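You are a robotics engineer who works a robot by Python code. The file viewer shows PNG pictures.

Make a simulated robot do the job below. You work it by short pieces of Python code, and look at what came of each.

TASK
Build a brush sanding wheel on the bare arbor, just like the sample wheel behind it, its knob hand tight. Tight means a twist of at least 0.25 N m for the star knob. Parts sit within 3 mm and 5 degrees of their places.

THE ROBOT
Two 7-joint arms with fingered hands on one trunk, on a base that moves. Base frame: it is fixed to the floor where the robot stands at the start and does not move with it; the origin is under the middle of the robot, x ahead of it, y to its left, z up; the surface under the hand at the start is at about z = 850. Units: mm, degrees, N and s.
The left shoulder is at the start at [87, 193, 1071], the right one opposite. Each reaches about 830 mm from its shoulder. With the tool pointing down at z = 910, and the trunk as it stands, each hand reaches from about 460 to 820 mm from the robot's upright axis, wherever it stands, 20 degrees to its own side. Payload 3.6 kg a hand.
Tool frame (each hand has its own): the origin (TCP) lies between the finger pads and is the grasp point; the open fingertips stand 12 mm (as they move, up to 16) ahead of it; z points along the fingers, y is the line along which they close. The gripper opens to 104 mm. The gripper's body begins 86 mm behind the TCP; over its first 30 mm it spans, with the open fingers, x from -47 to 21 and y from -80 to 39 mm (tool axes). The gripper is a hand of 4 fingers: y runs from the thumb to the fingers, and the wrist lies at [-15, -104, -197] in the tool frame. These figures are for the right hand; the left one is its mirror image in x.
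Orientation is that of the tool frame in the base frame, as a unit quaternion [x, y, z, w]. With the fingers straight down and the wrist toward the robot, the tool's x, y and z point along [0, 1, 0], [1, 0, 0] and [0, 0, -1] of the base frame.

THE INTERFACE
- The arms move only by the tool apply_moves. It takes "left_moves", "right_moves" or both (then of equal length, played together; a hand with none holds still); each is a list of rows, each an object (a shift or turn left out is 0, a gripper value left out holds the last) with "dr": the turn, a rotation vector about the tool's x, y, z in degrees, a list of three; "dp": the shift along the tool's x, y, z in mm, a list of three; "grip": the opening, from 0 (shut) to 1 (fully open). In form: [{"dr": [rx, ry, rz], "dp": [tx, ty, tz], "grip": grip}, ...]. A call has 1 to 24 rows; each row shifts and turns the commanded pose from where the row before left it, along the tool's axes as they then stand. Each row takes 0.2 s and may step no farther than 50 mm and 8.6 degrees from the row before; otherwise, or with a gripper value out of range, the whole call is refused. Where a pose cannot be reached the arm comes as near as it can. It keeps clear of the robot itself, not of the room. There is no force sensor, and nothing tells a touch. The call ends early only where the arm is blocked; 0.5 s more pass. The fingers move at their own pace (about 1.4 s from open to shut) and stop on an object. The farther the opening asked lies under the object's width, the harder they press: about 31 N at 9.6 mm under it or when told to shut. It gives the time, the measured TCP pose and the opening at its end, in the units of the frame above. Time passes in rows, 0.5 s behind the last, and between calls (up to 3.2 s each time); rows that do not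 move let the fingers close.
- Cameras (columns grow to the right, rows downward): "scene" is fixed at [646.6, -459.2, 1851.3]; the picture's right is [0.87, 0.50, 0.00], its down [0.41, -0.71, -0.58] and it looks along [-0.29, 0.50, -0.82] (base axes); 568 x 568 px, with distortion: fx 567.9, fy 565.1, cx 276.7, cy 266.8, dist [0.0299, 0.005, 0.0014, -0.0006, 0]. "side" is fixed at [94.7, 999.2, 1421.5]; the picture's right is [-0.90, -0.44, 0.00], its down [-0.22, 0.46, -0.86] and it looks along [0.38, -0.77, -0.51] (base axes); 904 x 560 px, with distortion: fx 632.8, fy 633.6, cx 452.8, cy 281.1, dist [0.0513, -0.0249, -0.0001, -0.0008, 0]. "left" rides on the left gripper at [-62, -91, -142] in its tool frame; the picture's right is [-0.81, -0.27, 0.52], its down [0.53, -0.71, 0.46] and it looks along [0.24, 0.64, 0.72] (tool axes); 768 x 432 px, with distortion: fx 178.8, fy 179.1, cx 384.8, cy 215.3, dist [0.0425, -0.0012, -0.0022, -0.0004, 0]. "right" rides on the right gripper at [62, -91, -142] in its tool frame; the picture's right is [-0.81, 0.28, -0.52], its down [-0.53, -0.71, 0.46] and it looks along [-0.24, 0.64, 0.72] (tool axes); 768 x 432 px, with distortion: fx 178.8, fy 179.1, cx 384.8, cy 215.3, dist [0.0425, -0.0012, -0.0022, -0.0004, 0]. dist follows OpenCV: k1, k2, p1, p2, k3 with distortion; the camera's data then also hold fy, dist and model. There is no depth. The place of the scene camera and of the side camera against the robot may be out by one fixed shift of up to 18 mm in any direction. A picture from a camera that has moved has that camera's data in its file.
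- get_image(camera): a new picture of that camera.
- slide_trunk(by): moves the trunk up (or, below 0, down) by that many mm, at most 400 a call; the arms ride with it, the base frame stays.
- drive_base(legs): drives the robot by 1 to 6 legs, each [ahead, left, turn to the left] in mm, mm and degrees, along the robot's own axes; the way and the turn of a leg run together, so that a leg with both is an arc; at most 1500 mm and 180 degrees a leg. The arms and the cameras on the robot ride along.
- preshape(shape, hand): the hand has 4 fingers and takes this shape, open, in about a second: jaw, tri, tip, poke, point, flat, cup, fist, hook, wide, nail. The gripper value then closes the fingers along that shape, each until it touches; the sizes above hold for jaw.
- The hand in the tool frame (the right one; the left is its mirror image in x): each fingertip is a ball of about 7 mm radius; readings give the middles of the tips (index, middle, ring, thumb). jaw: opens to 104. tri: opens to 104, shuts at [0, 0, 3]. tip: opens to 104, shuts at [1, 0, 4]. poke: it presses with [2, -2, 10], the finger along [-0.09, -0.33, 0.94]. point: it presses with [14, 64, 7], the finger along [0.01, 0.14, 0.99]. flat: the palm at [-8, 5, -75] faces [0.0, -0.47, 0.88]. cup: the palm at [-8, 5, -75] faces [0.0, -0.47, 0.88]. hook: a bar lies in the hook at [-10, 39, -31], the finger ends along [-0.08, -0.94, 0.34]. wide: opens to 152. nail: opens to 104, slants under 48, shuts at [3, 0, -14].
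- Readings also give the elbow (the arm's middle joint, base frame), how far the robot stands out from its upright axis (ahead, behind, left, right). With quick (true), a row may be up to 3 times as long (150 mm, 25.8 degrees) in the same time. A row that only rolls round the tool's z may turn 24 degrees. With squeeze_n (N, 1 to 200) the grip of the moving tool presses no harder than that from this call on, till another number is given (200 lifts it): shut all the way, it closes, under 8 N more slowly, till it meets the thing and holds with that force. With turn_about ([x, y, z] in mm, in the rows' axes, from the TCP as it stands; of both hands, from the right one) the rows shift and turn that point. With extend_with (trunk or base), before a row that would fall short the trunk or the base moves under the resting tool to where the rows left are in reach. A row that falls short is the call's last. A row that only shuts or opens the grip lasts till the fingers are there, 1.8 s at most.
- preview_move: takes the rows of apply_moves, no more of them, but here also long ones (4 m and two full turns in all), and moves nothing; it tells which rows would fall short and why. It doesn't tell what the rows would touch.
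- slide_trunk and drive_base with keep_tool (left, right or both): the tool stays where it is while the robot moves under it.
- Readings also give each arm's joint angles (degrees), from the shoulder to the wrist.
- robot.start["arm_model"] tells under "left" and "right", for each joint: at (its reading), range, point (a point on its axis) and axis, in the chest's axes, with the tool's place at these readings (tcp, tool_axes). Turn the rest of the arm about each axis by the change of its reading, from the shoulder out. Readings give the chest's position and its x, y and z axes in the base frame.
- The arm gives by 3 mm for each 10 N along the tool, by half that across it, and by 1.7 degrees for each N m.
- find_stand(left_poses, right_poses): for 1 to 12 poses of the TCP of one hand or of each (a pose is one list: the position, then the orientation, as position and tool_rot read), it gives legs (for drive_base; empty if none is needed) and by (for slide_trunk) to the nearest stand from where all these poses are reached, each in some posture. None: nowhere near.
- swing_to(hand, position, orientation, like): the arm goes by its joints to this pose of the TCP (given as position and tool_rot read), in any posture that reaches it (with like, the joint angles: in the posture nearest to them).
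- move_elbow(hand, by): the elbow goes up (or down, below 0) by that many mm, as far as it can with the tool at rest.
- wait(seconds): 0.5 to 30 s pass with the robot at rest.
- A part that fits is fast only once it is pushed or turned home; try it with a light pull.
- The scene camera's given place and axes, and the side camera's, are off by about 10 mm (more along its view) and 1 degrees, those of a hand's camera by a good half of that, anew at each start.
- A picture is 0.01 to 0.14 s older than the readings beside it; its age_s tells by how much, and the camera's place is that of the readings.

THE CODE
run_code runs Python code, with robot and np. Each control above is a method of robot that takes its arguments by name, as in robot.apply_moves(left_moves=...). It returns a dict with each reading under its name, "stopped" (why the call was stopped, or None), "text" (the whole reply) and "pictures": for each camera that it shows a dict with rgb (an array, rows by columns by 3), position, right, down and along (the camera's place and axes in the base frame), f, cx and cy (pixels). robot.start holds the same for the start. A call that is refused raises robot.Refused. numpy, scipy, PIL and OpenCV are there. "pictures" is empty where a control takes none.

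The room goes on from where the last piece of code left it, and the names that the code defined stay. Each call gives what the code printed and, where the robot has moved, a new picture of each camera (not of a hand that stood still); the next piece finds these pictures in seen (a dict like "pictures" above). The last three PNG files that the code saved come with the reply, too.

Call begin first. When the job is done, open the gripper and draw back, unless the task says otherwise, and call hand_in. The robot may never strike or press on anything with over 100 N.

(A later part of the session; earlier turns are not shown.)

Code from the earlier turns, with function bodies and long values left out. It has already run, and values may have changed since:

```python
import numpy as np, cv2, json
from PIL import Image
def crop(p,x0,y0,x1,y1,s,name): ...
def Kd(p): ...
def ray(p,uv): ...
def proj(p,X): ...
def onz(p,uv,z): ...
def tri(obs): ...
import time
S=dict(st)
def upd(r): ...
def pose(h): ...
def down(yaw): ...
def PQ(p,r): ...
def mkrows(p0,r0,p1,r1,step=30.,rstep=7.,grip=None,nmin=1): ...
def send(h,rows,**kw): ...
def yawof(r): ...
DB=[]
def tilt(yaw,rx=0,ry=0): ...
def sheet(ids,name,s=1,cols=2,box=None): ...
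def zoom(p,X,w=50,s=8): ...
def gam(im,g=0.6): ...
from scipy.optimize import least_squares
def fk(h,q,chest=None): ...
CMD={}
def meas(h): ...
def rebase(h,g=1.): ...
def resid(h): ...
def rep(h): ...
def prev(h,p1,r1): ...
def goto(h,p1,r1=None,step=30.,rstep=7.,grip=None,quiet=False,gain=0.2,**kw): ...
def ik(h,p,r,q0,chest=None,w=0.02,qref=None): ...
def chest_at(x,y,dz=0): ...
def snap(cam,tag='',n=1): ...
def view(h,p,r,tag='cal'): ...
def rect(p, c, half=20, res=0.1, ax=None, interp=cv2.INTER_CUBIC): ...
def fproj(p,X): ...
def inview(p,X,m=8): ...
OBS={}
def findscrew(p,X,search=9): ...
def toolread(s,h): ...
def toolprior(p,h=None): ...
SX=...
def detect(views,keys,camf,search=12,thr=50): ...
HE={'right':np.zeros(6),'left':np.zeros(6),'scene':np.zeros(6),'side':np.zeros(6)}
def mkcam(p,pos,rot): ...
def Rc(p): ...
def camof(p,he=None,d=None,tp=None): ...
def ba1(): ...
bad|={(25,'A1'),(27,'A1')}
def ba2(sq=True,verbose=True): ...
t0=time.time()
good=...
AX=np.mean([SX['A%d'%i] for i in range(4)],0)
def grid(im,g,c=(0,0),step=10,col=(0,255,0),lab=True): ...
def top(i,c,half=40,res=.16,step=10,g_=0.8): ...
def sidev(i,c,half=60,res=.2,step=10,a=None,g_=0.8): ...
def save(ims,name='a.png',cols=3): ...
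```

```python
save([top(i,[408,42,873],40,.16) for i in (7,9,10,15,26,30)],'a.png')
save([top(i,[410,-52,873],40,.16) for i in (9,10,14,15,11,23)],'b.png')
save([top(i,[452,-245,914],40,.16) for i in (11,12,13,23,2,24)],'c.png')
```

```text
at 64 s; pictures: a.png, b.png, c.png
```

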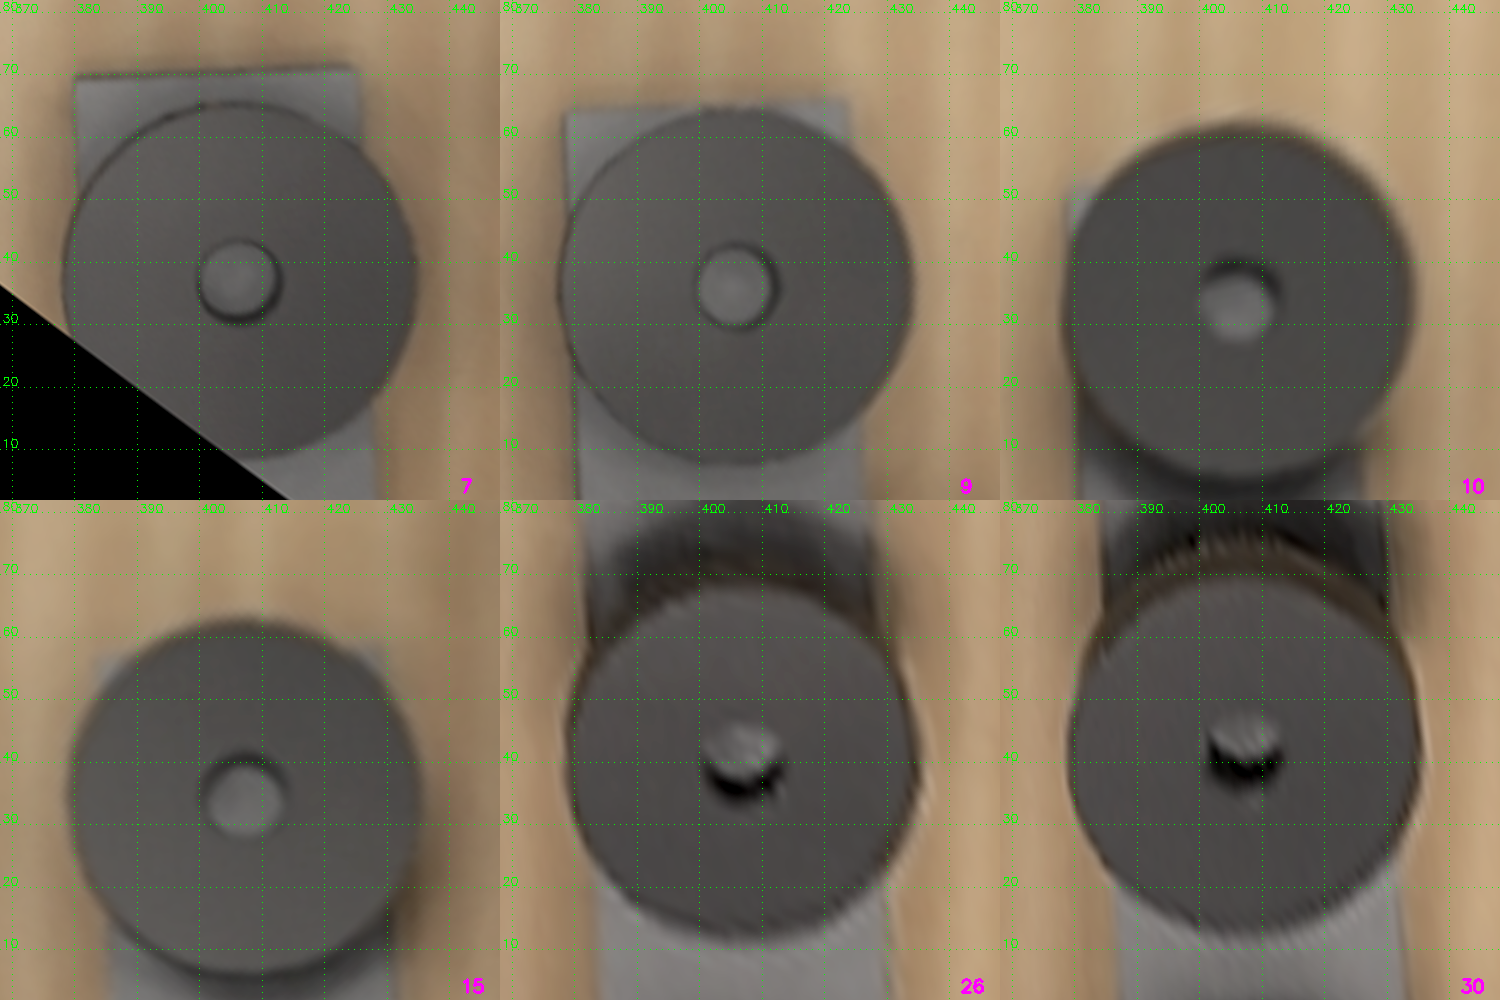

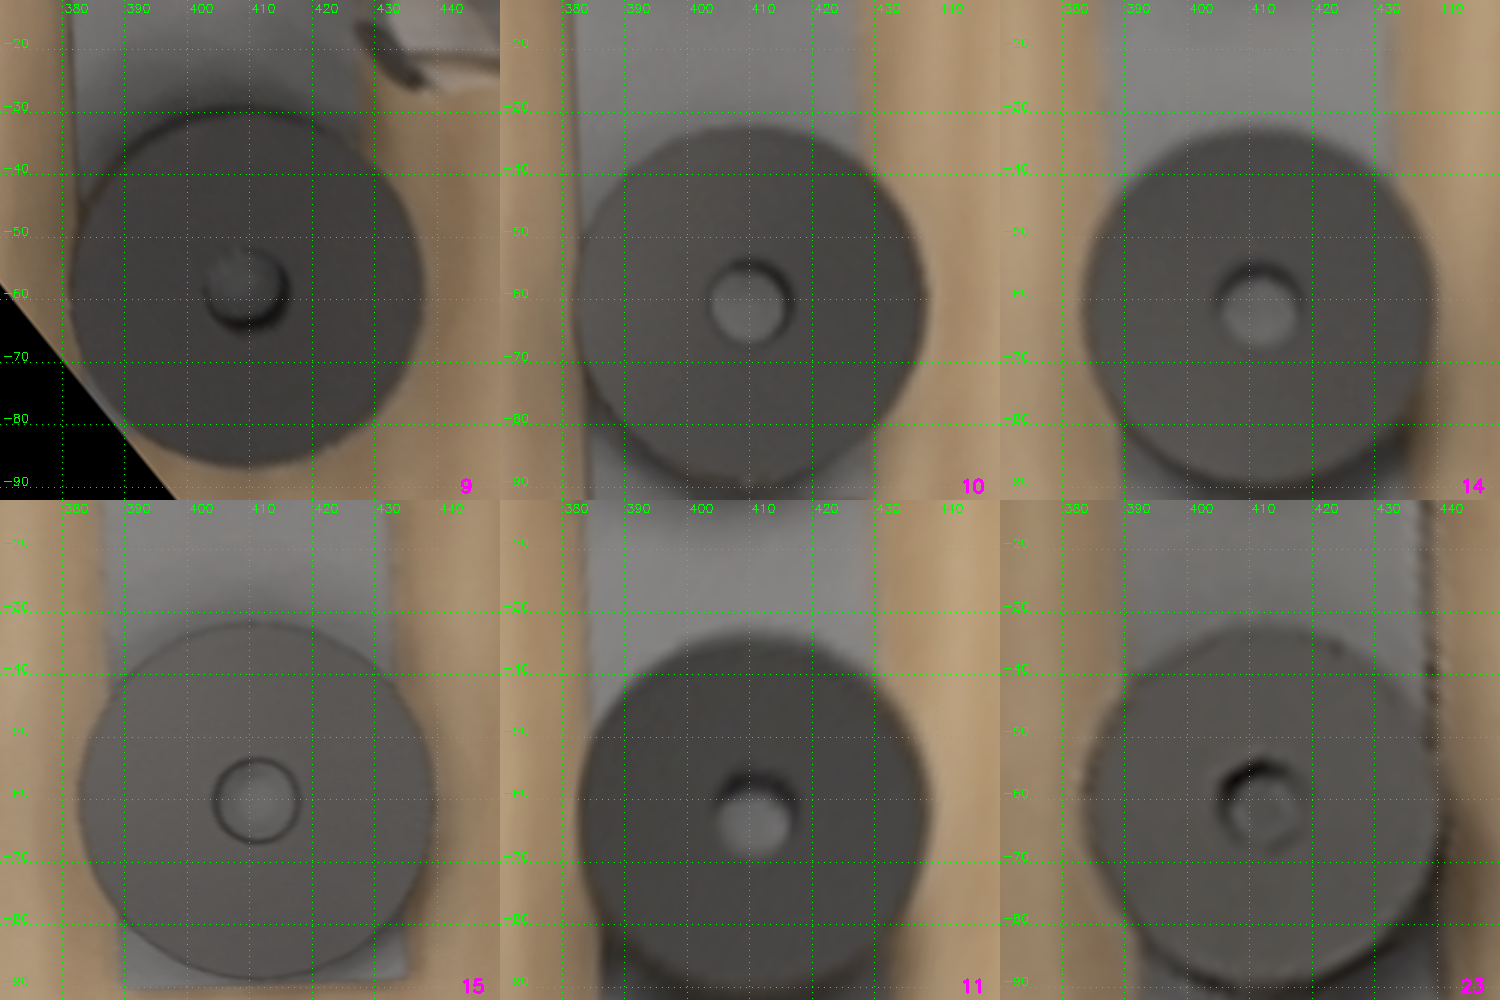

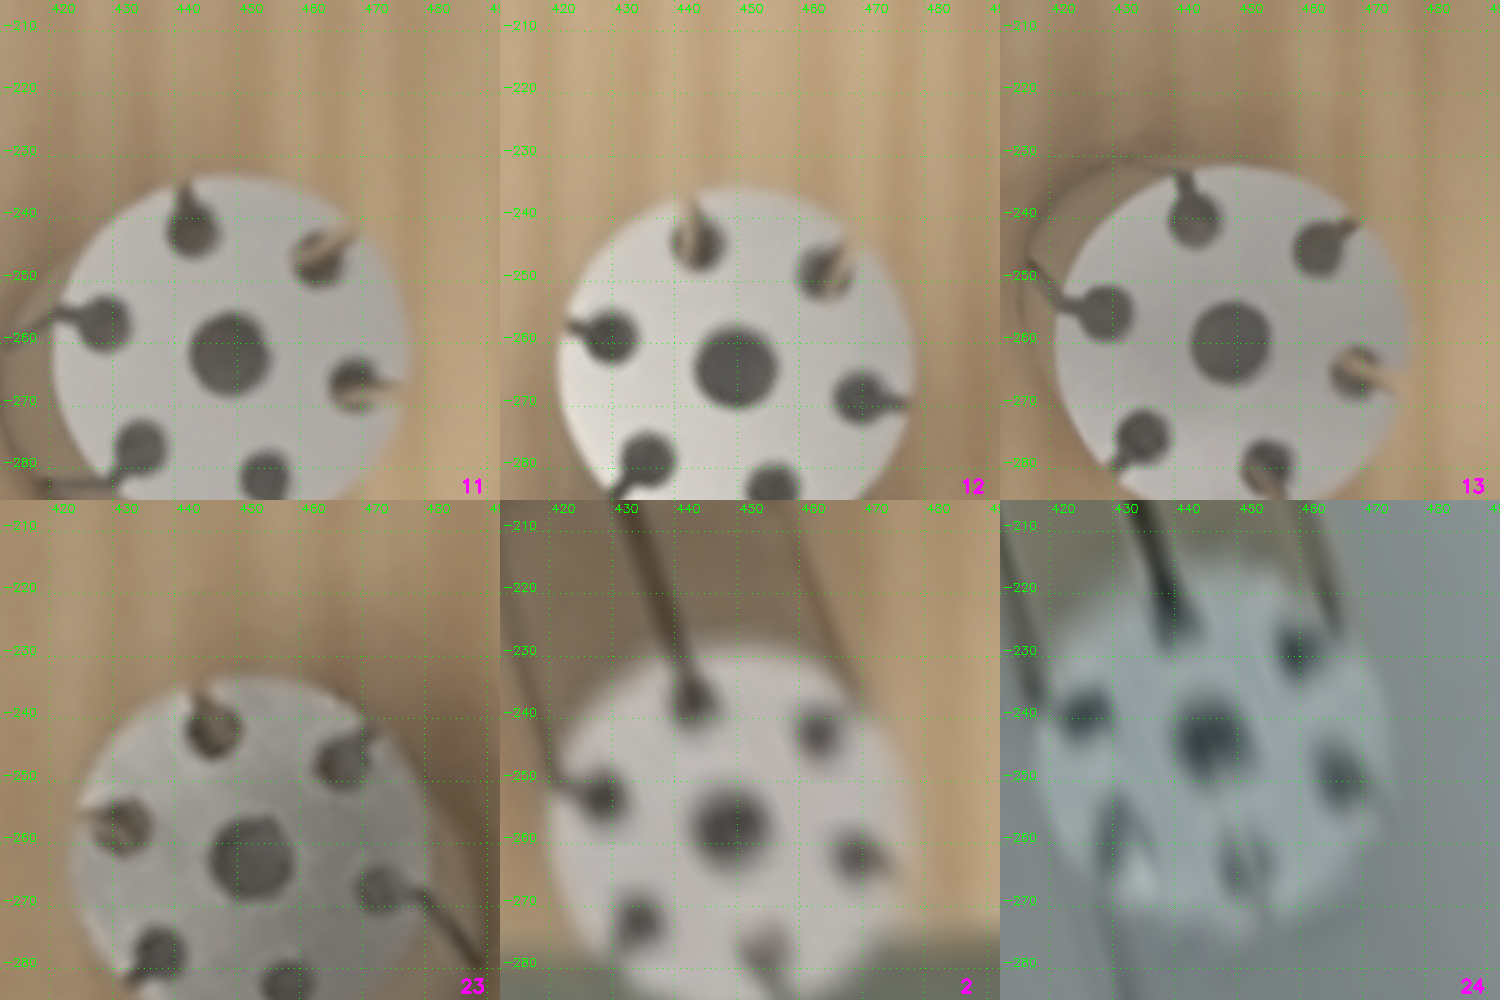

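```python
def grip(h,g,n=1,**kw):
    r=send(h,[{'grip':float(g)}]*n,**kw); print('gap',S[h+'_finger_gap'],'tips',S[h+'_fingertips']); return r
def overlay(p,pts,c=None,w=70,s=6,rad=None,cols=None):
    pts=np.atleast_2d(pts); uv=fproj(p,pts)
    u,v=uv.mean(0) if c is None else fproj(p,c)[0]
    M=np.array([[s,0,-(u-w)*s],[0,s,-(v-w)*s]]); im=gam(cv2.warpAffine(p['rgb'],M,(2*w*s,2*w*s),flags=cv2.INTER_CUBIC),.75)
    for k,(X,q) in enumerate(zip(pts,uv)):
        x,y=M@np.r_[q,1]
        if abs(x)>1e4 or abs(y)>1e4: continue
        cv2.circle(im,(int(round(x)),int(round(y))),1,(0,255,0) if cols is None else cols[k],-1)
    return im
def sphere_outline(p,X,r,n=24):
    d=X-p['position'];d/=np.linalg.norm(d);a=np.cross(d,[0,0,1.]);a/=np.linalg.norm(a);b=np.cross(d,a);t=np.linspace(0,2*np.pi,n,endpoint=False)
    return X+r*(np.cos(t)[:,None]*a+np.sin(t)[:,None]*b)
def tips(p,h):
    t,r=toolprior(p,h); return t+r.apply(np.array(p['S'][h+'_fingertips']))
upd(robot.preshape(shape='tri',hand='right')); print(S['right_fingertips'],S['right_finger_gap'])
ims=[]
for g in (.75,.55,.3,.1):
    grip('right',g); q=camof(snap('right','tri%g'%g))
    if g in(.55,.1): ims.append(overlay(q,np.vstack([sphere_outline(q,X,7) for X in tips(q,'right')]),w=70,s=5))
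save(ims)
grip('right',.55)
```

```text
[[8.0, 58.0, 2.7], [-9.2, 58.6, 4.5], [-25.5, -6.9, -52.0], [0.2, -60.3, 2.5]] 102.4
gap 74.4 tips [[9.2, 43.8, 3.7], [-8.7, 44.9, 4.6], [-25.1, -6.8, -56.0], [0.4, -42.4, 3.7]]
gap 55.7 tips [[9.0, 35.3, 3.7], [-8.6, 35.3, 4.3], [-25.2, -6.9, -55.3], [0.4, -36.6, 2.5]]
gap 29.0 tips [[7.5, 22.3, 4.3], [-9.0, 21.9, 4.4], [-25.2, -6.9, -55.3], [0.0, -21.0, 1.6]]
gap 7.2 tips [[8.7, 12.0, 3.3], [-8.8, 12.1, 3.7], [-25.3, -7.2, -55.6], [0.6, -12.0, 3.2]]
gap 55.5 tips [[9.2, 34.9, 4.5], [-9.3, 35.4, 4.0], [-25.3, -7.2, -55.6], [-0.5, -36.9, 3.0]]
at 71 s; pictures: scene, right, side, a.png
```

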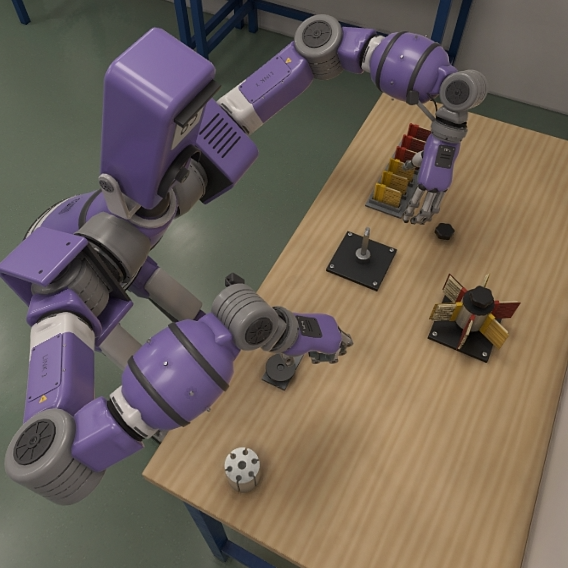

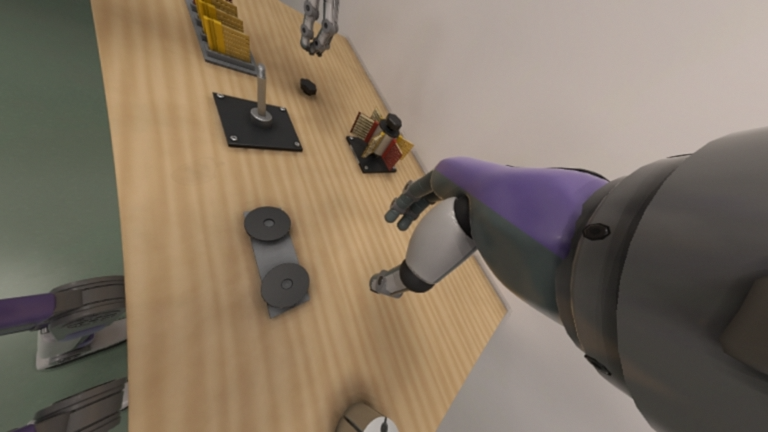

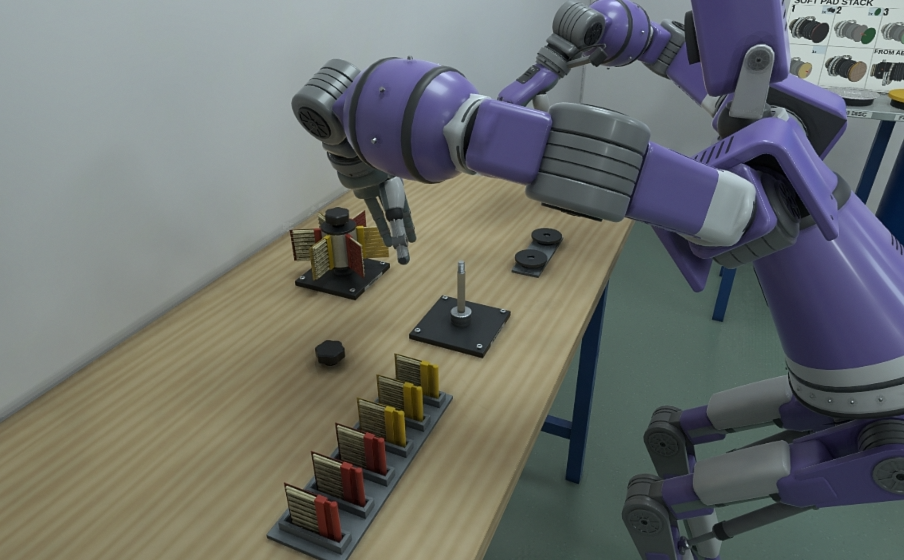

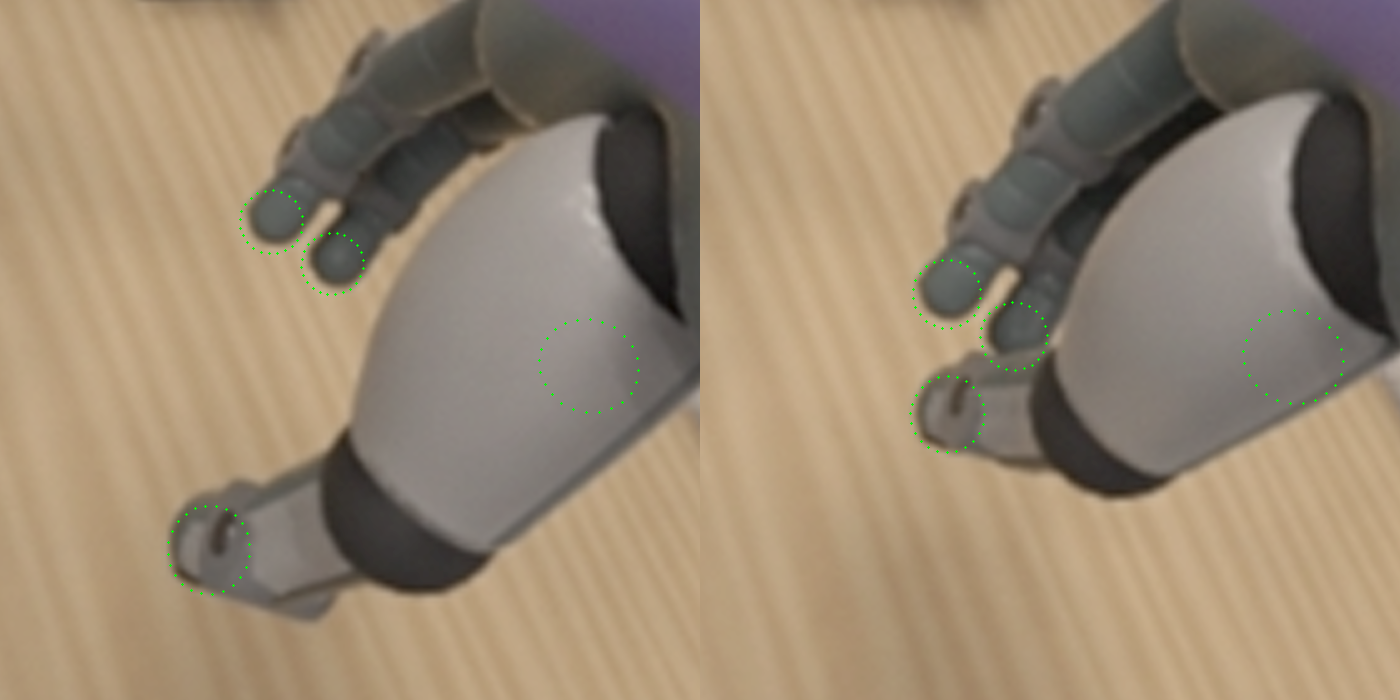

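```python
from scipy.ndimage import map_coordinates, gaussian_filter1d
def measure_edges(p,Pw,Tw,search,pol=None,chan=None,thr=4):
    uv=fproj(p,Pw); t=fproj(p,Pw+0.2*Tw)-uv; t/=np.linalg.norm(t,axis=1,keepdims=True)+1e-12; n=np.c_[t[:,1],-t[:,0]]
    s=np.arange(-search-1.5,search+1.51,.25)
    im=p['rgb'].astype(np.float32)
    if chan is not None: im=chan(im)[...,None]
    pr=0
    for o in (-.7,0,.7):
        XY=uv[:,None]+s[None,:,None]*n[:,None]+o*t[:,None]
        q=cv2.remap(im,XY[...,0].astype(np.float32),XY[...,1].astype(np.float32),cv2.INTER_CUBIC); pr=pr+q.reshape(len(uv),len(s),-1)/3
    g=gaussian_filter1d(pr,2,axis=1,order=1)*4
    gm=np.sqrt((g**2).mean(2)) if pol is None else np.maximum(g.mean(2)*np.reshape(pol,(-1,1)),0)
    w=np.exp(-.5*(s/(search*1.2))**2)*(np.abs(s)<=search)
    k=(gm*w).argmax(1); ar=np.arange(len(k))
    for _ in range(3): k=np.clip(k+(gm[ar,np.minimum(k+1,len(s)-1)]>gm[ar,k]).astype(int)-(gm[ar,k-1]>gm[ar,k]).astype(int),1,len(s)-2)
    a,b,c=gm[ar,k-1],gm[ar,k],gm[ar,k+1]
    off=s[k]+.25*np.clip(.5*(a-c)/(a-2*b+c-1e-9),-1,1)
    H,W=im.shape[:2]
    ok=(b>thr)&(np.abs(off)<search)&(uv[:,0]>3)&(uv[:,0]<W-4)&(uv[:,1]>3)&(uv[:,1]<H-4)
    return uv+off[:,None]*n,n,ok,b
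def fitm(views,model,x0,free=None,searches=(4,2.5,1.5,1.5),prior=None,verbose=True,**kw):
    # model(x,p,xsel) -> P,T[,pol]; xsel fixes which samples are taken
    x=np.array(x0,float); free=list(range(len(x))) if free is None else list(free)
    for sr in searches:
        xs=x.copy();ms=[]
        for p in views:
            m=model(xs,p,xs); ms.append(measure_edges(p,m[0],m[1],sr,m[2] if len(m)>2 else None,**kw))
        def f(v,split=False):
            y=xs.copy();y[free]=v;res=[]
            for p,(e,n,ok,b) in zip(views,ms):
                res.append((((fproj(p,model(y,p,xs)[0])-e)*n).sum(1))[ok])
            if split: return res
            if prior is not None: res.append(prior(y))
            return np.concatenate(res)
        s=least_squares(f,xs[free],loss='cauchy',f_scale=max(.3,sr/4)); x[free]=s.x
    if verbose: print('fit',x,'| px',[(p['id'],len(r),round(float(np.median(np.abs(r))),2) if len(r) else None) for p,r in zip(views,f(s.x,True))])
    return x
def circ(c,r,t): return np.c_[c[0]+r*np.cos(t),c[1]+r*np.sin(t),c[2]+0*t],np.c_[-np.sin(t),np.cos(t),0*t]
TT=np.linspace(0,2*np.pi,72,endpoint=False)
def discmodel(x,p,xs):   # x: cx,cy,ztop,r,thick ; outer silhouette
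    Ps,_=circ(xs[:3],xs[3],TT); near=((p['position']-Ps)[:,:2]*np.c_[np.cos(TT),np.sin(TT)]).sum(1)>0
    Pw,T=circ(x[:3],x[3],TT); Pw[near,2]-=x[4]; return Pw,T
def hubpts(x):  # cx,cy,ztop,phase,R,rbore,rk,rhole
    out=[circ(x[:3],x[4],np.radians(x[3]+np.array([a+b for a in range(0,360,60) for b in range(10,51,5)]))),circ(x[:3],x[5],TT[::3])]
    for a in np.radians(x[3]+np.arange(0,360,60)):
        out.append(circ([x[0]+x[6]*np.cos(a),x[1]+x[6]*np.sin(a),x[2]],x[7],a+np.radians(np.arange(45,316,22.5))))
    return np.vstack([o[0] for o in out]),np.vstack([o[1] for o in out])
def hubmodel(x,p,xs): return hubpts(x)
D1=fitm([camof(DB[i]) for i in (7,9,10,15,16,26,30,25,34)],discmodel,[406.7,36.8,870,29,4],free=[0,1,2,3])
D2=fitm([camof(DB[i]) for i in (9,10,11,14,15,26,30,34)],discmodel,[410.7,-59.5,870,29,4],free=[0,1,2,3])
HB=fitm([camof(DB[i]) for i in (11,12,13)],hubmodel,[450,-261,910,46,29,6.7,21,4.5])
save([overlay(camof(DB[i]),hubpts(HB)[0],w=40,s=6) for i in (11,12,13)]+[overlay(camof(DB[i]),discmodel(D1,camof(DB[i]),D1)[0],w=40,s=6) for i in (9,10,30)])
```

```text
fit [406.91  36.09 869.91  28.99   4.  ] | px [(7, 56, 0.11), (9, 72, 0.24), (10, 57, 0.13), (15, 69, 0.15), (16, 72, 0.35), (26, 52, 0.18), (30, 70, 0.11), (25, 51, 0.19), (34, 68, 0.14)]
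fit [410.95 -59.64 869.9   28.97   4.  ] | px [(9, 68, 0.45), (10, 66, 0.13), (11, 56, 0.19), (14, 62, 0.34), (15, 70, 0.16), (26, 57, 0.15), (30, 71, 0.13), (34, 68, 0.24)]
fit [ 450.59 -261.15  908.75   46.57   29.25    6.74   21.19    4.4 ] | px [(11, 156, 0.14), (12, 156, 0.12), (13, 154, 0.16)]
at 71 s; pictures: a.png
```

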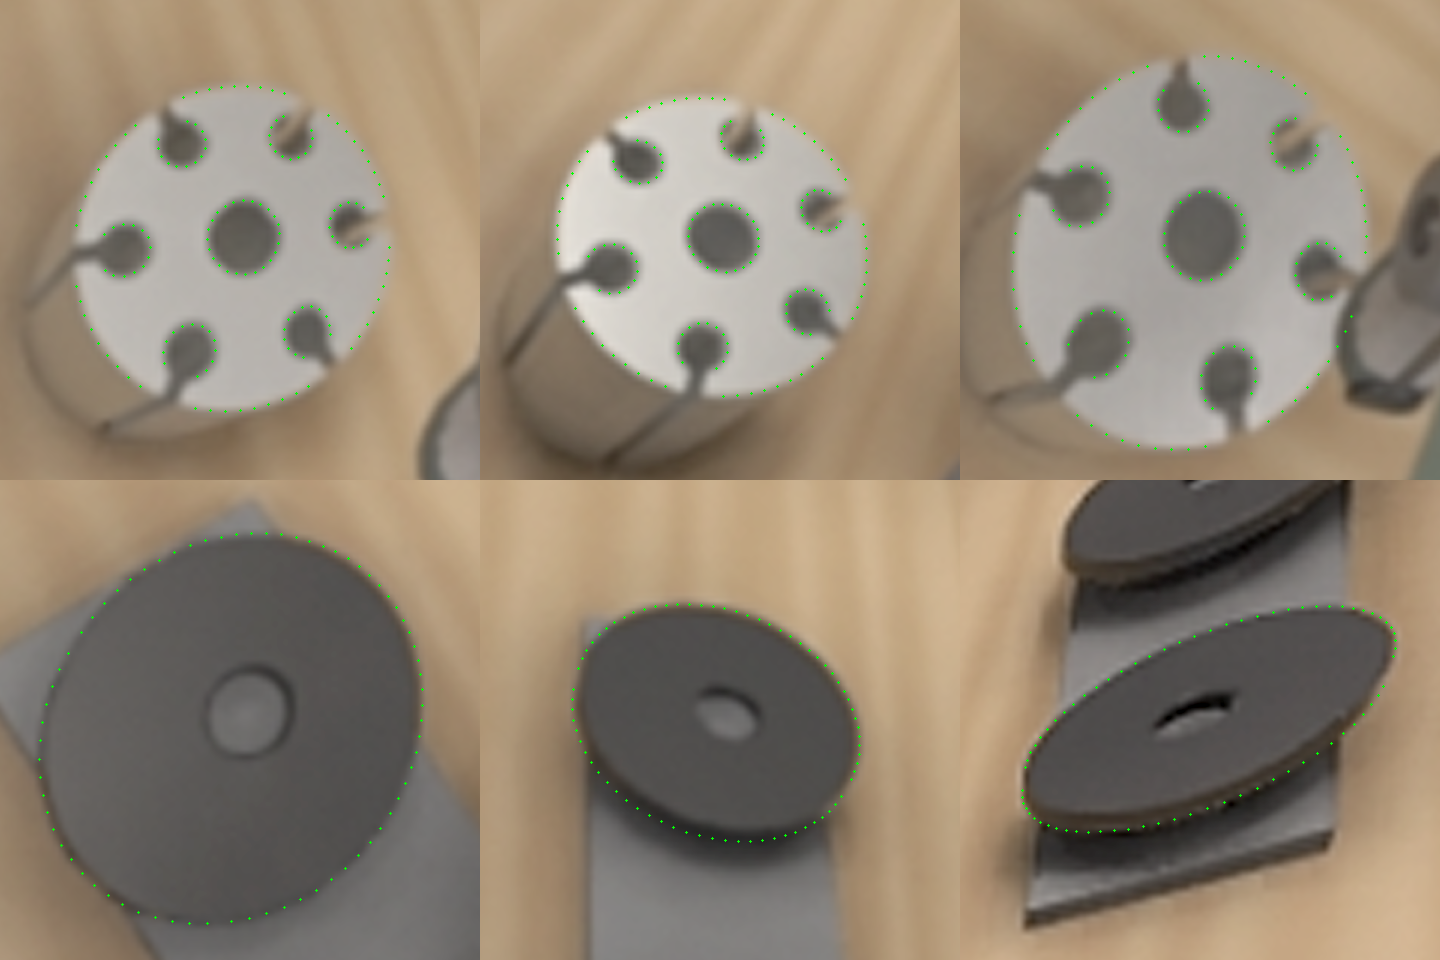

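```python
def now(h):
    # best estimate of the true tool pose from readings
    return meas(h)
def settle(h,p,r,tol=.5,rtol=.25,n=3,quiet=False,**kw):
    p=np.array(p,float)
    for i in range(n):
        pm,rm=now(h); e=p-pm; er=(r*rm.inv())
        if np.linalg.norm(e)<tol and np.degrees(er.magnitude())<rtol: break
        goto(h,CMD[h][0]+e,er*CMD[h][1],gain=0,quiet=True,**kw)
        if not quiet: print('  settle',e,er.as_rotvec(degrees=True),'->',p-now(h)[0],(r*now(h)[1].inv()).as_rotvec(degrees=True))
YD=55
goto('right',[D1[0],D1[1],960],down(YD),gain=0,grip=.8)
goto('right',[D1[0],D1[1],895],down(YD),gain=0)
settle('right',[D1[0],D1[1],895],down(YD))
q=camof(snap('right','overdisc',2))
fitm([q],discmodel,D1,free=[0,1])
print(S['right_fingertips'],S['right_finger_gap'])
```

```text
R t 72.8 cmd [406.91  36.09 960.  ] yaw 55.0 res [-1.35 -1.99 -1.05] [ 0.06  0.03 -0.19] gap 85.7 j [139.3, 35.2, -88.4, 128.5, 81.1, -62.2, 45.0]
R t 73.8 cmd [406.91  36.09 895.  ] yaw 55.0 res [-0.07 -0.85 -1.09] [ 0.02  0.1  -0.12] gap 85.7 j [131.1, 34.9, -93.6, 130.4, 68.0, -59.6, 48.4]
  settle [0.07 0.85 1.09] [-0.02 -0.1   0.12] -> [-0.81 -0.26 -0.37] [-0.03 -0.09  0.19]
  settle [-0.81 -0.26 -0.37] [-0.03 -0.09  0.19] -> [ 1.12 -0.76  0.86] [-0.07 -0.09 -0.26]
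  settle [ 1.12 -0.76  0.86] [-0.07 -0.09 -0.26] -> [ 0.1   1.21 -0.88] [-0.08 -0.11 -0.24]
fit [406.79  35.59 869.91  28.99   4.  ] | px [(39, 60, 0.12)]
[[9.3, 47.6, 4.4], [-9.2, 48.3, 4.1], [-25.3, -7.2, -55.6], [-0.8, -50.4, 2.0]] 85.7
at 75 s; pictures: scene, right, side
```

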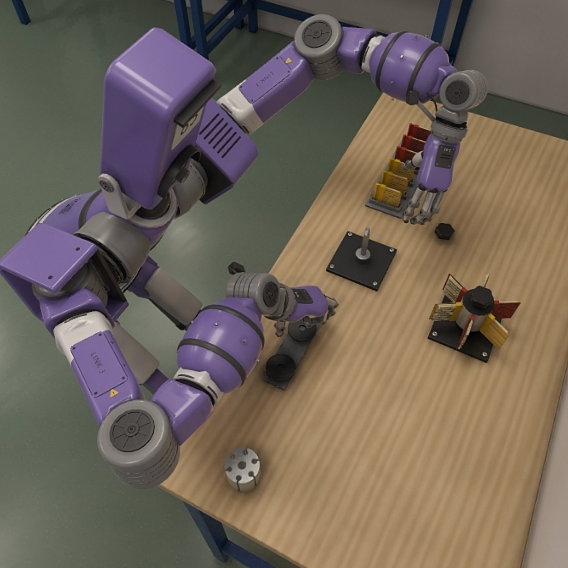

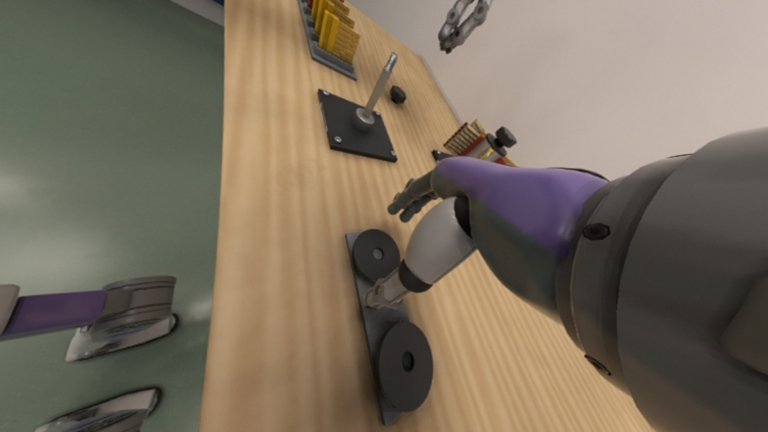

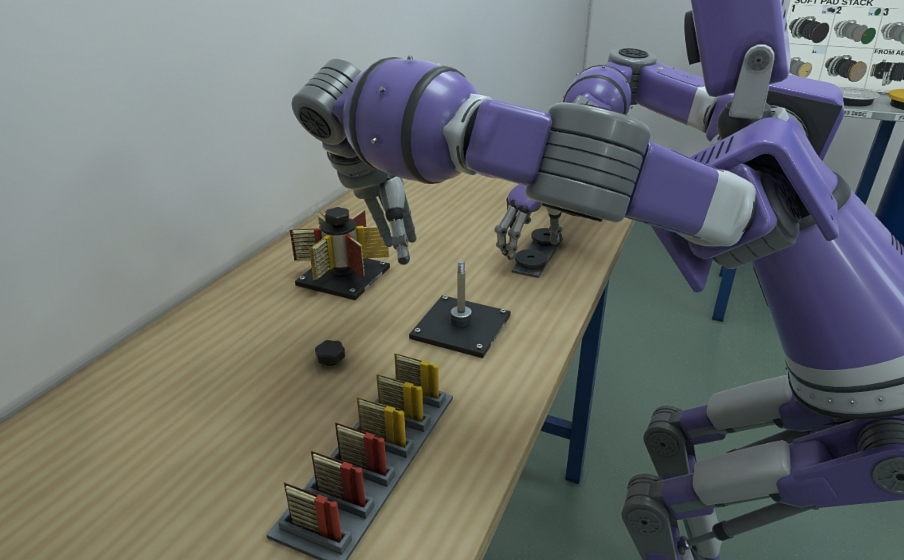

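```python
base=CMD['right'][0].copy(); rb=CMD['right'][1]; tp0=(base,rb)
out=[]
for d in [(0,0,0),(0,0,0),(.5,0,0),(1,0,0),(1.5,0,0),(1.5,.5,0),(1.5,1,0),(0,0,0),(0,0,0),(0,0,5),(0,0,0),(-1,0,0),(0,0,0)]:
    goto('right',base+d,rb,gain=0,quiet=True)
    p=snap('right','test',2); DB.pop()
    qa=camof(p,tp=CMD['right']); qb=camof(p)
    a=fitm([qa],discmodel,D1,free=[0,1],verbose=False)[:2]-D1[:2]; b=fitm([qb],discmodel,D1,free=[0,1],verbose=False)[:2]-D1[:2]
    print(d,'disc err using cmd',a,'using reading',b,'read-cmd',p['tp'][0]-CMD['right'][0],S['right_joint angles'])
```

```text
(0, 0, 0) disc err using cmd [1.25 0.54] using reading [-0.13 -0.53] read-cmd [-0.52 -0.7  -0.96] [131.2, 35.1, -93.4, 130.4, 68.5, -59.4, 47.8]
(0, 0, 0) disc err using cmd [1.25 0.55] using reading [-0.11 -0.51] read-cmd [-0.52 -0.71 -0.96] [131.2, 35.1, -93.4, 130.4, 68.5, -59.4, 47.8]
(0.5, 0, 0) disc err using cmd [ 0.21 -0.48] using reading [-0.78 -1.05] read-cmd [-0.15 -0.15 -1.02] [131.3, 35.0, -93.3, 130.1, 68.7, -59.5, 47.6]
(1, 0, 0) disc err using cmd [ 0.65 -0.52] using reading [-0.84 -1.06] read-cmd [-0.67 -0.14 -0.97] [131.3, 35.0, -93.3, 130.1, 68.7, -59.5, 47.6]
(1.5, 0, 0) disc err using cmd [ 1.19 -0.59] using reading [-0.74 -1.07] read-cmd [-1.17 -0.1  -0.96] [131.3, 35.0, -93.3, 130.1, 68.7, -59.5, 47.6]
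(1.5, 0.5, 0) disc err using cmd [ 0.71 -1.32] using reading [ 0.11 -0.44] read-cmd [-0.35  0.88 -0.13] [131.3, 34.7, -93.3, 129.9, 68.7, -59.5, 47.7]
(1.5, 1, 0) disc err using cmd [ 0.1  -0.58] using reading [-0.6  -0.83] read-cmd [-0.25 -0.09 -0.42] [131.3, 34.7, -93.3, 129.8, 68.8, -59.5, 47.5]
(0, 0, 0) disc err using cmd [1.18 0.02] using reading [-0.31 -0.39] read-cmd [-0.96  0.02 -0.65] [131.5, 34.6, -94.3, 130.5, 67.6, -59.4, 49.0]
(0, 0, 0) disc err using cmd [ 1.16 -0.44] using reading [-0.1   0.02] read-cmd [-0.7   0.83 -0.83] [131.5, 34.7, -94.3, 130.5, 67.5, -59.2, 48.8]
(0, 0, 5) disc err using cmd [ 1.6  -0.05] using reading [-0.64 -0.27] read-cmd [-2.19 -0.18 -0.1 ] [132.1, 34.9, -93.7, 130.7, 68.5, -59.6, 48.6]
(0, 0, 0) disc err using cmd [ 1.38 -0.13] using reading [-0.53 -0.61] read-cmd [-1.51 -0.21 -0.54] [131.4, 34.8, -94.1, 130.7, 67.6, -59.4, 48.8]
(-1, 0, 0) disc err using cmd [ 0.64 -0.3 ] using reading [-0.21  0.16] read-cmd [-1.53 -0.13  0.98] [131.5, 34.9, -94.0, 130.9, 67.7, -59.5, 48.9]
(0, 0, 0) disc err using cmd [ 0.75 -0.68] using reading [-0.26 -0.5 ] read-cmd [-1.05  0.17  0.1 ] [131.5, 34.8, -94.0, 130.7, 67.8, -59.5, 48.8]
at 81 s; pictures: scene, side
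```

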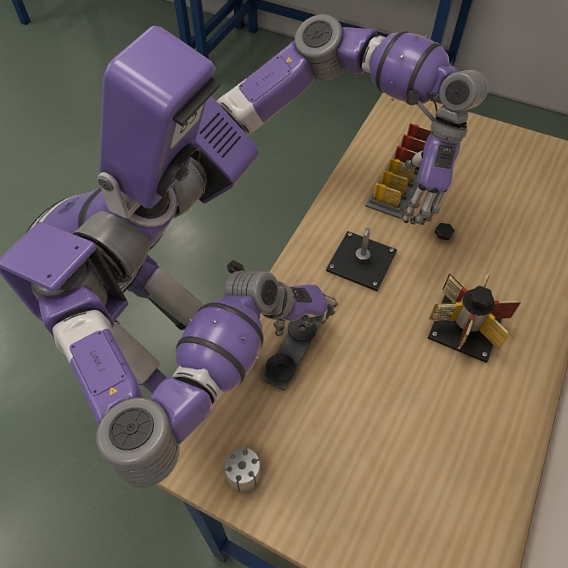

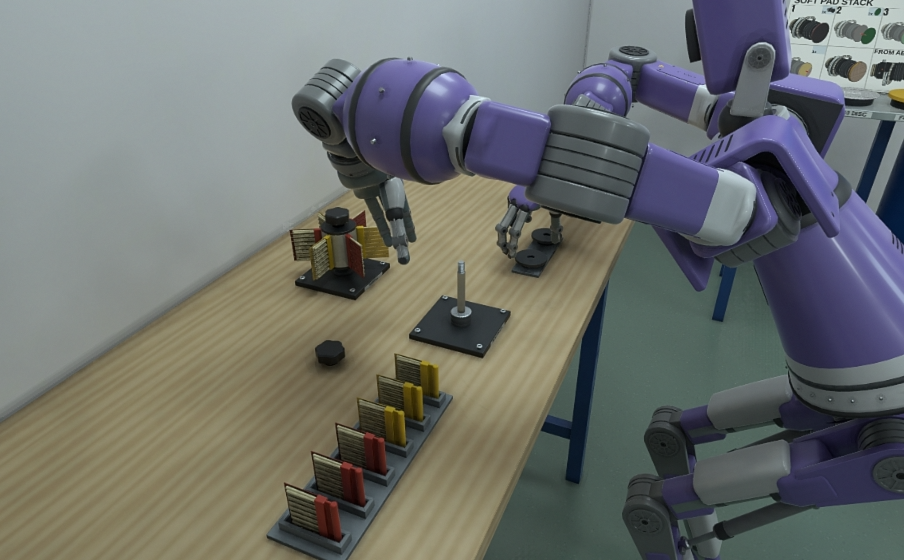

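```python
tgt=np.array([D1[0],D1[1],871.6])
goto('right',CMD['right'][0]+[0,0,-10],gain=0,grip=.72)
goto('right',tgt+[.8,.2,.5],down(YD),step=8,gain=0)
settle('right',tgt,down(YD),tol=.9,rtol=.4)
print(now('right')[0])
grip('right',0,squeeze_n=10)
rep('right')
q=camof(snap('right','disc1 held',2))
fitm([q],discmodel,D1,free=[0,1])
save([overlay(q,discmodel(D1,q,D1)[0],w=60,s=6),zoom(camof(snap('side')),D1[:3],45,8)])
```

```text
R t 82.0 cmd [407.28  35.92 886.58] yaw 55.1 res [-0.49 -0.15  0.27] [-0.02  0.02 -0.07] gap 77.9 j [131.2, 34.9, -94.1, 130.8, 67.0, -59.5, 48.9]
R t 82.8 cmd [407.71  36.29 872.1 ] yaw 55.0 res [-0.38  0.48  0.23] [-0.06 -0.22  0.01] gap 74.2 j [129.2, 34.6, -95.2, 130.7, 64.0, -59.0, 49.5]
  settle [-0.42 -0.68 -0.73] [ 0.06  0.22 -0.01] -> [-0.35 -1.16  0.23] [-0.11 -0.41  0.01]
  settle [-0.35 -1.16  0.23] [-0.11 -0.41  0.01] -> [ 0.08  1.36 -0.13] [ 0.06  0.23 -0.06]
  settle [ 0.08  1.36 -0.13] [ 0.06  0.23 -0.06] -> [-1.   -0.59 -0.12] [ 0.05  0.21 -0.07]
[407.91  36.68 871.72]
gap 51.1 tips [[8.9, 33.5, 4.1], [-9.1, 32.2, 3.7], [-24.6, -7.0, -59.6], [0.1, -34.2, 2.3]]
R t 86.1 cmd [407.03  35.82 871.47] yaw 54.9 res [1.   0.83 0.2 ] [-0.06 -0.3   0.14] gap 51.1 j [129.0, 34.7, -95.2, 130.8, 63.7, -59.0, 49.5]
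fit [408.01  36.96 869.91  28.99   4.  ] | px [(40, 43, 0.08)]
at 86 s; pictures: scene, right, side, a.png
```

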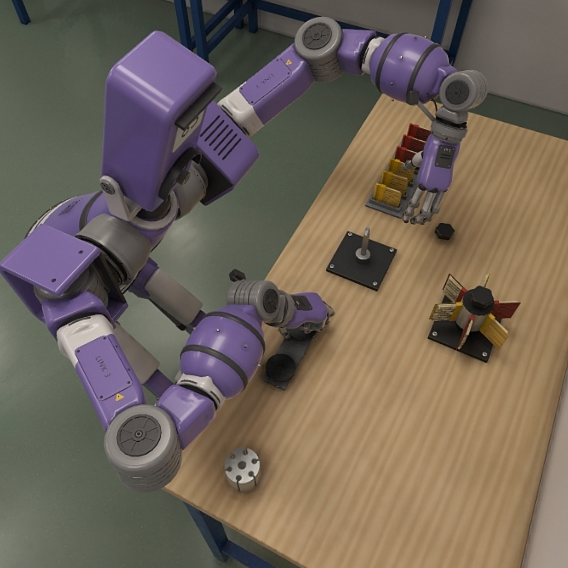

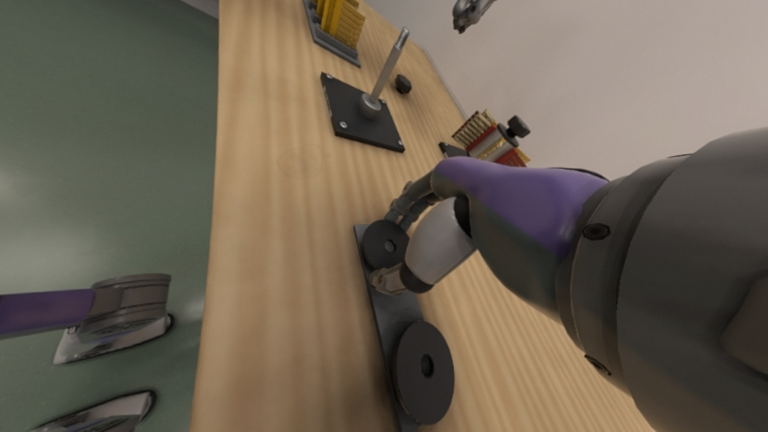

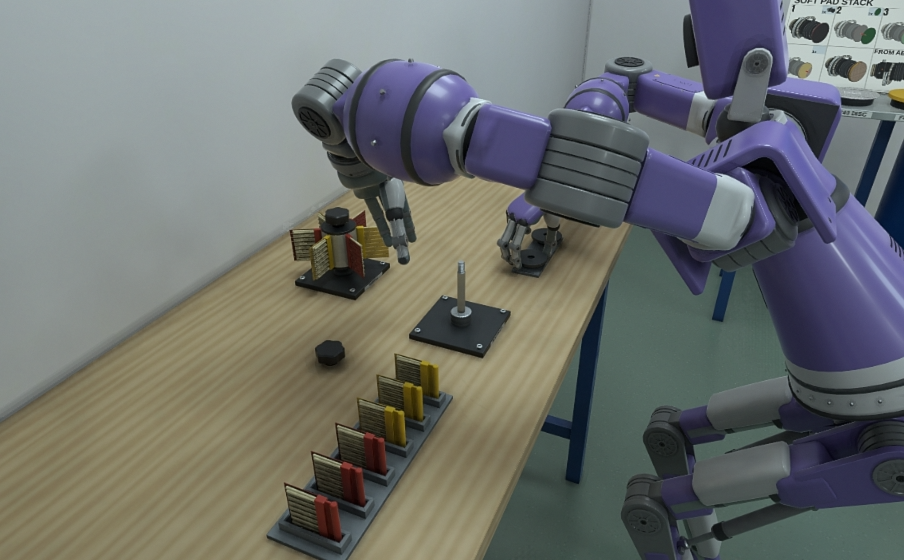

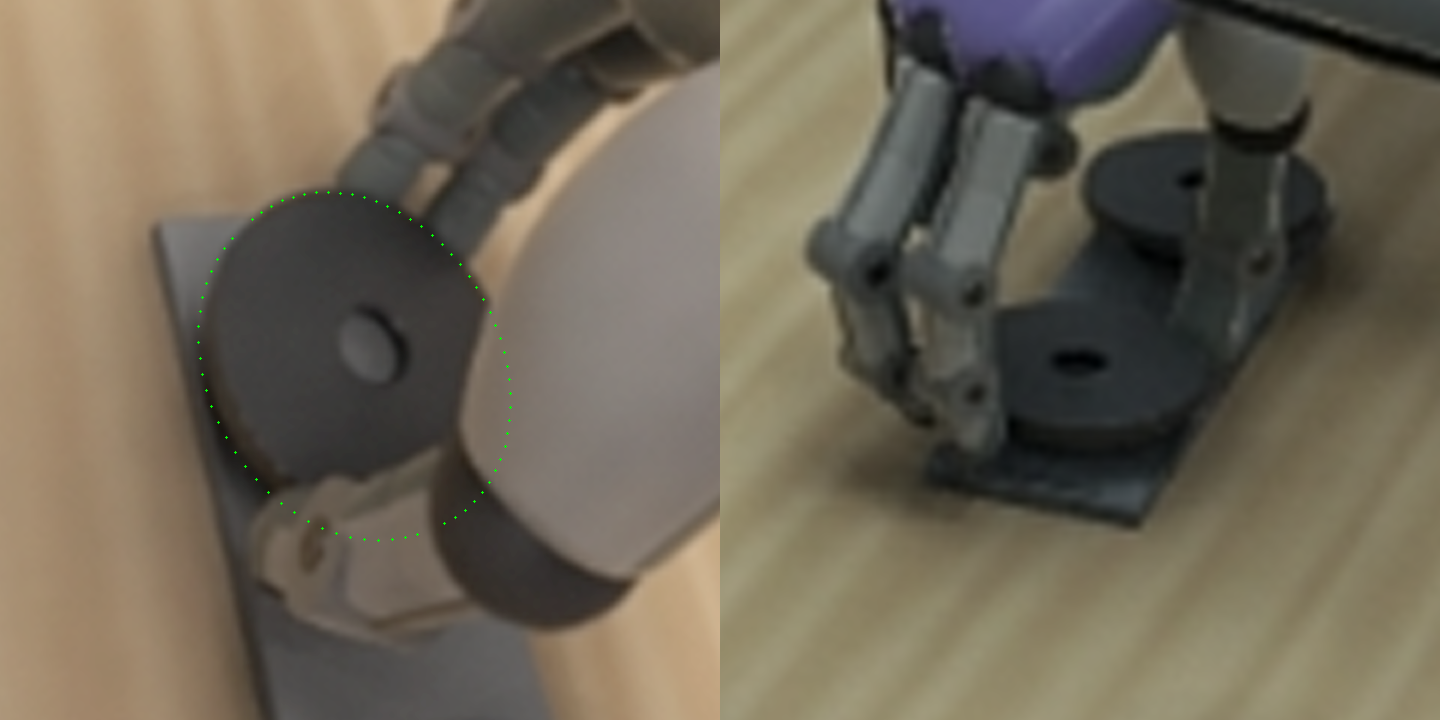

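```python
goto('right',CMD['right'][0]+[0,0,24],step=6,gain=0)
goto('right',CMD['right'][0]+[0,0,100],step=20,gain=0)
q=camof(snap('right','disc1 lifted',2))
OBSL=(np.array([565,350,985.]),tilt(-55,-45,0))
print(prev('left',*OBSL))
view('left',np.array([565,350,1030.]),OBSL[1])
view('left',*OBSL)
def totool(q,X,h=None):
    t,r=toolprior(q,h); return r.inv().apply(np.array(X)-t)
t,r=q['tp']
Dh=fitm([q],discmodel,[t[0],t[1],t[2]-1.7,29,4],free=[0,1]); print(totool(q,Dh[:3]))
save([overlay(q,discmodel(Dh,q,Dh)[0],w=60,s=6)])
```

```text
R t 87.3 cmd [407.03  35.82 895.47] yaw 54.9 res [-0.96  1.98  0.54] [-0.04 -0.34  0.13] gap 50.3 j [131.6, 34.7, -92.6, 130.7, 68.5, -60.4, 48.5]
R t 88.7 cmd [407.03  35.82 995.47] yaw 54.9 res [-0.97  1.91  1.38] [-0.06 -0.23  0.17] gap 50.3 j [143.2, 34.0, -83.3, 125.3, 88.6, -66.0, 42.2]
left hand would fall short: row 8 (row 8: joint 1, 5 at its end (1 is at the shoulder); short by 4.0 mm and 3.0 degrees; another posture of the arm reaches the last pose; with extend_with the robot looks for a place from which the rows are in reach)
left fingertips at the last pose, as now bent (base frame): [[585.0, 312.0, 1023.0], [600.0, 320.0, 1023.0], [613.0, 332.0, 1027.0], [542.0, 383.0, 941.0]]
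L t 91.1 cmd [ 565.  350. 1030.] yaw -55.0 res [0.19 1.09 0.08] [-0.14  0.07  0.15] gap 103.7 j [-59.7, 99.9, 100.3, 78.2, 164.9, -58.4, -77.9]
  id 43 cam in cmd tool [ -61.21  -92.14 -142.49] [ -33.56  -48.36 -142.55]
skip [565. 350. 985.] left hand would fall short: row 1 (row 1: joint 1, 5 at its end (1 is at the shoulder); short by 34.0 mm and 0.0 degrees; another posture of the arm reaches the last pose; with extend_with the robot looks for a place from which the rows are in reach)
left fingertips at the last pose, as now bent (ba
fit [406.86  37.7  994.88  29.     4.  ] | px [(42, 49, 0.09)]
[-0.75  1.77  0.46]
at 91 s; pictures: scene, right, left, side, a.png
```

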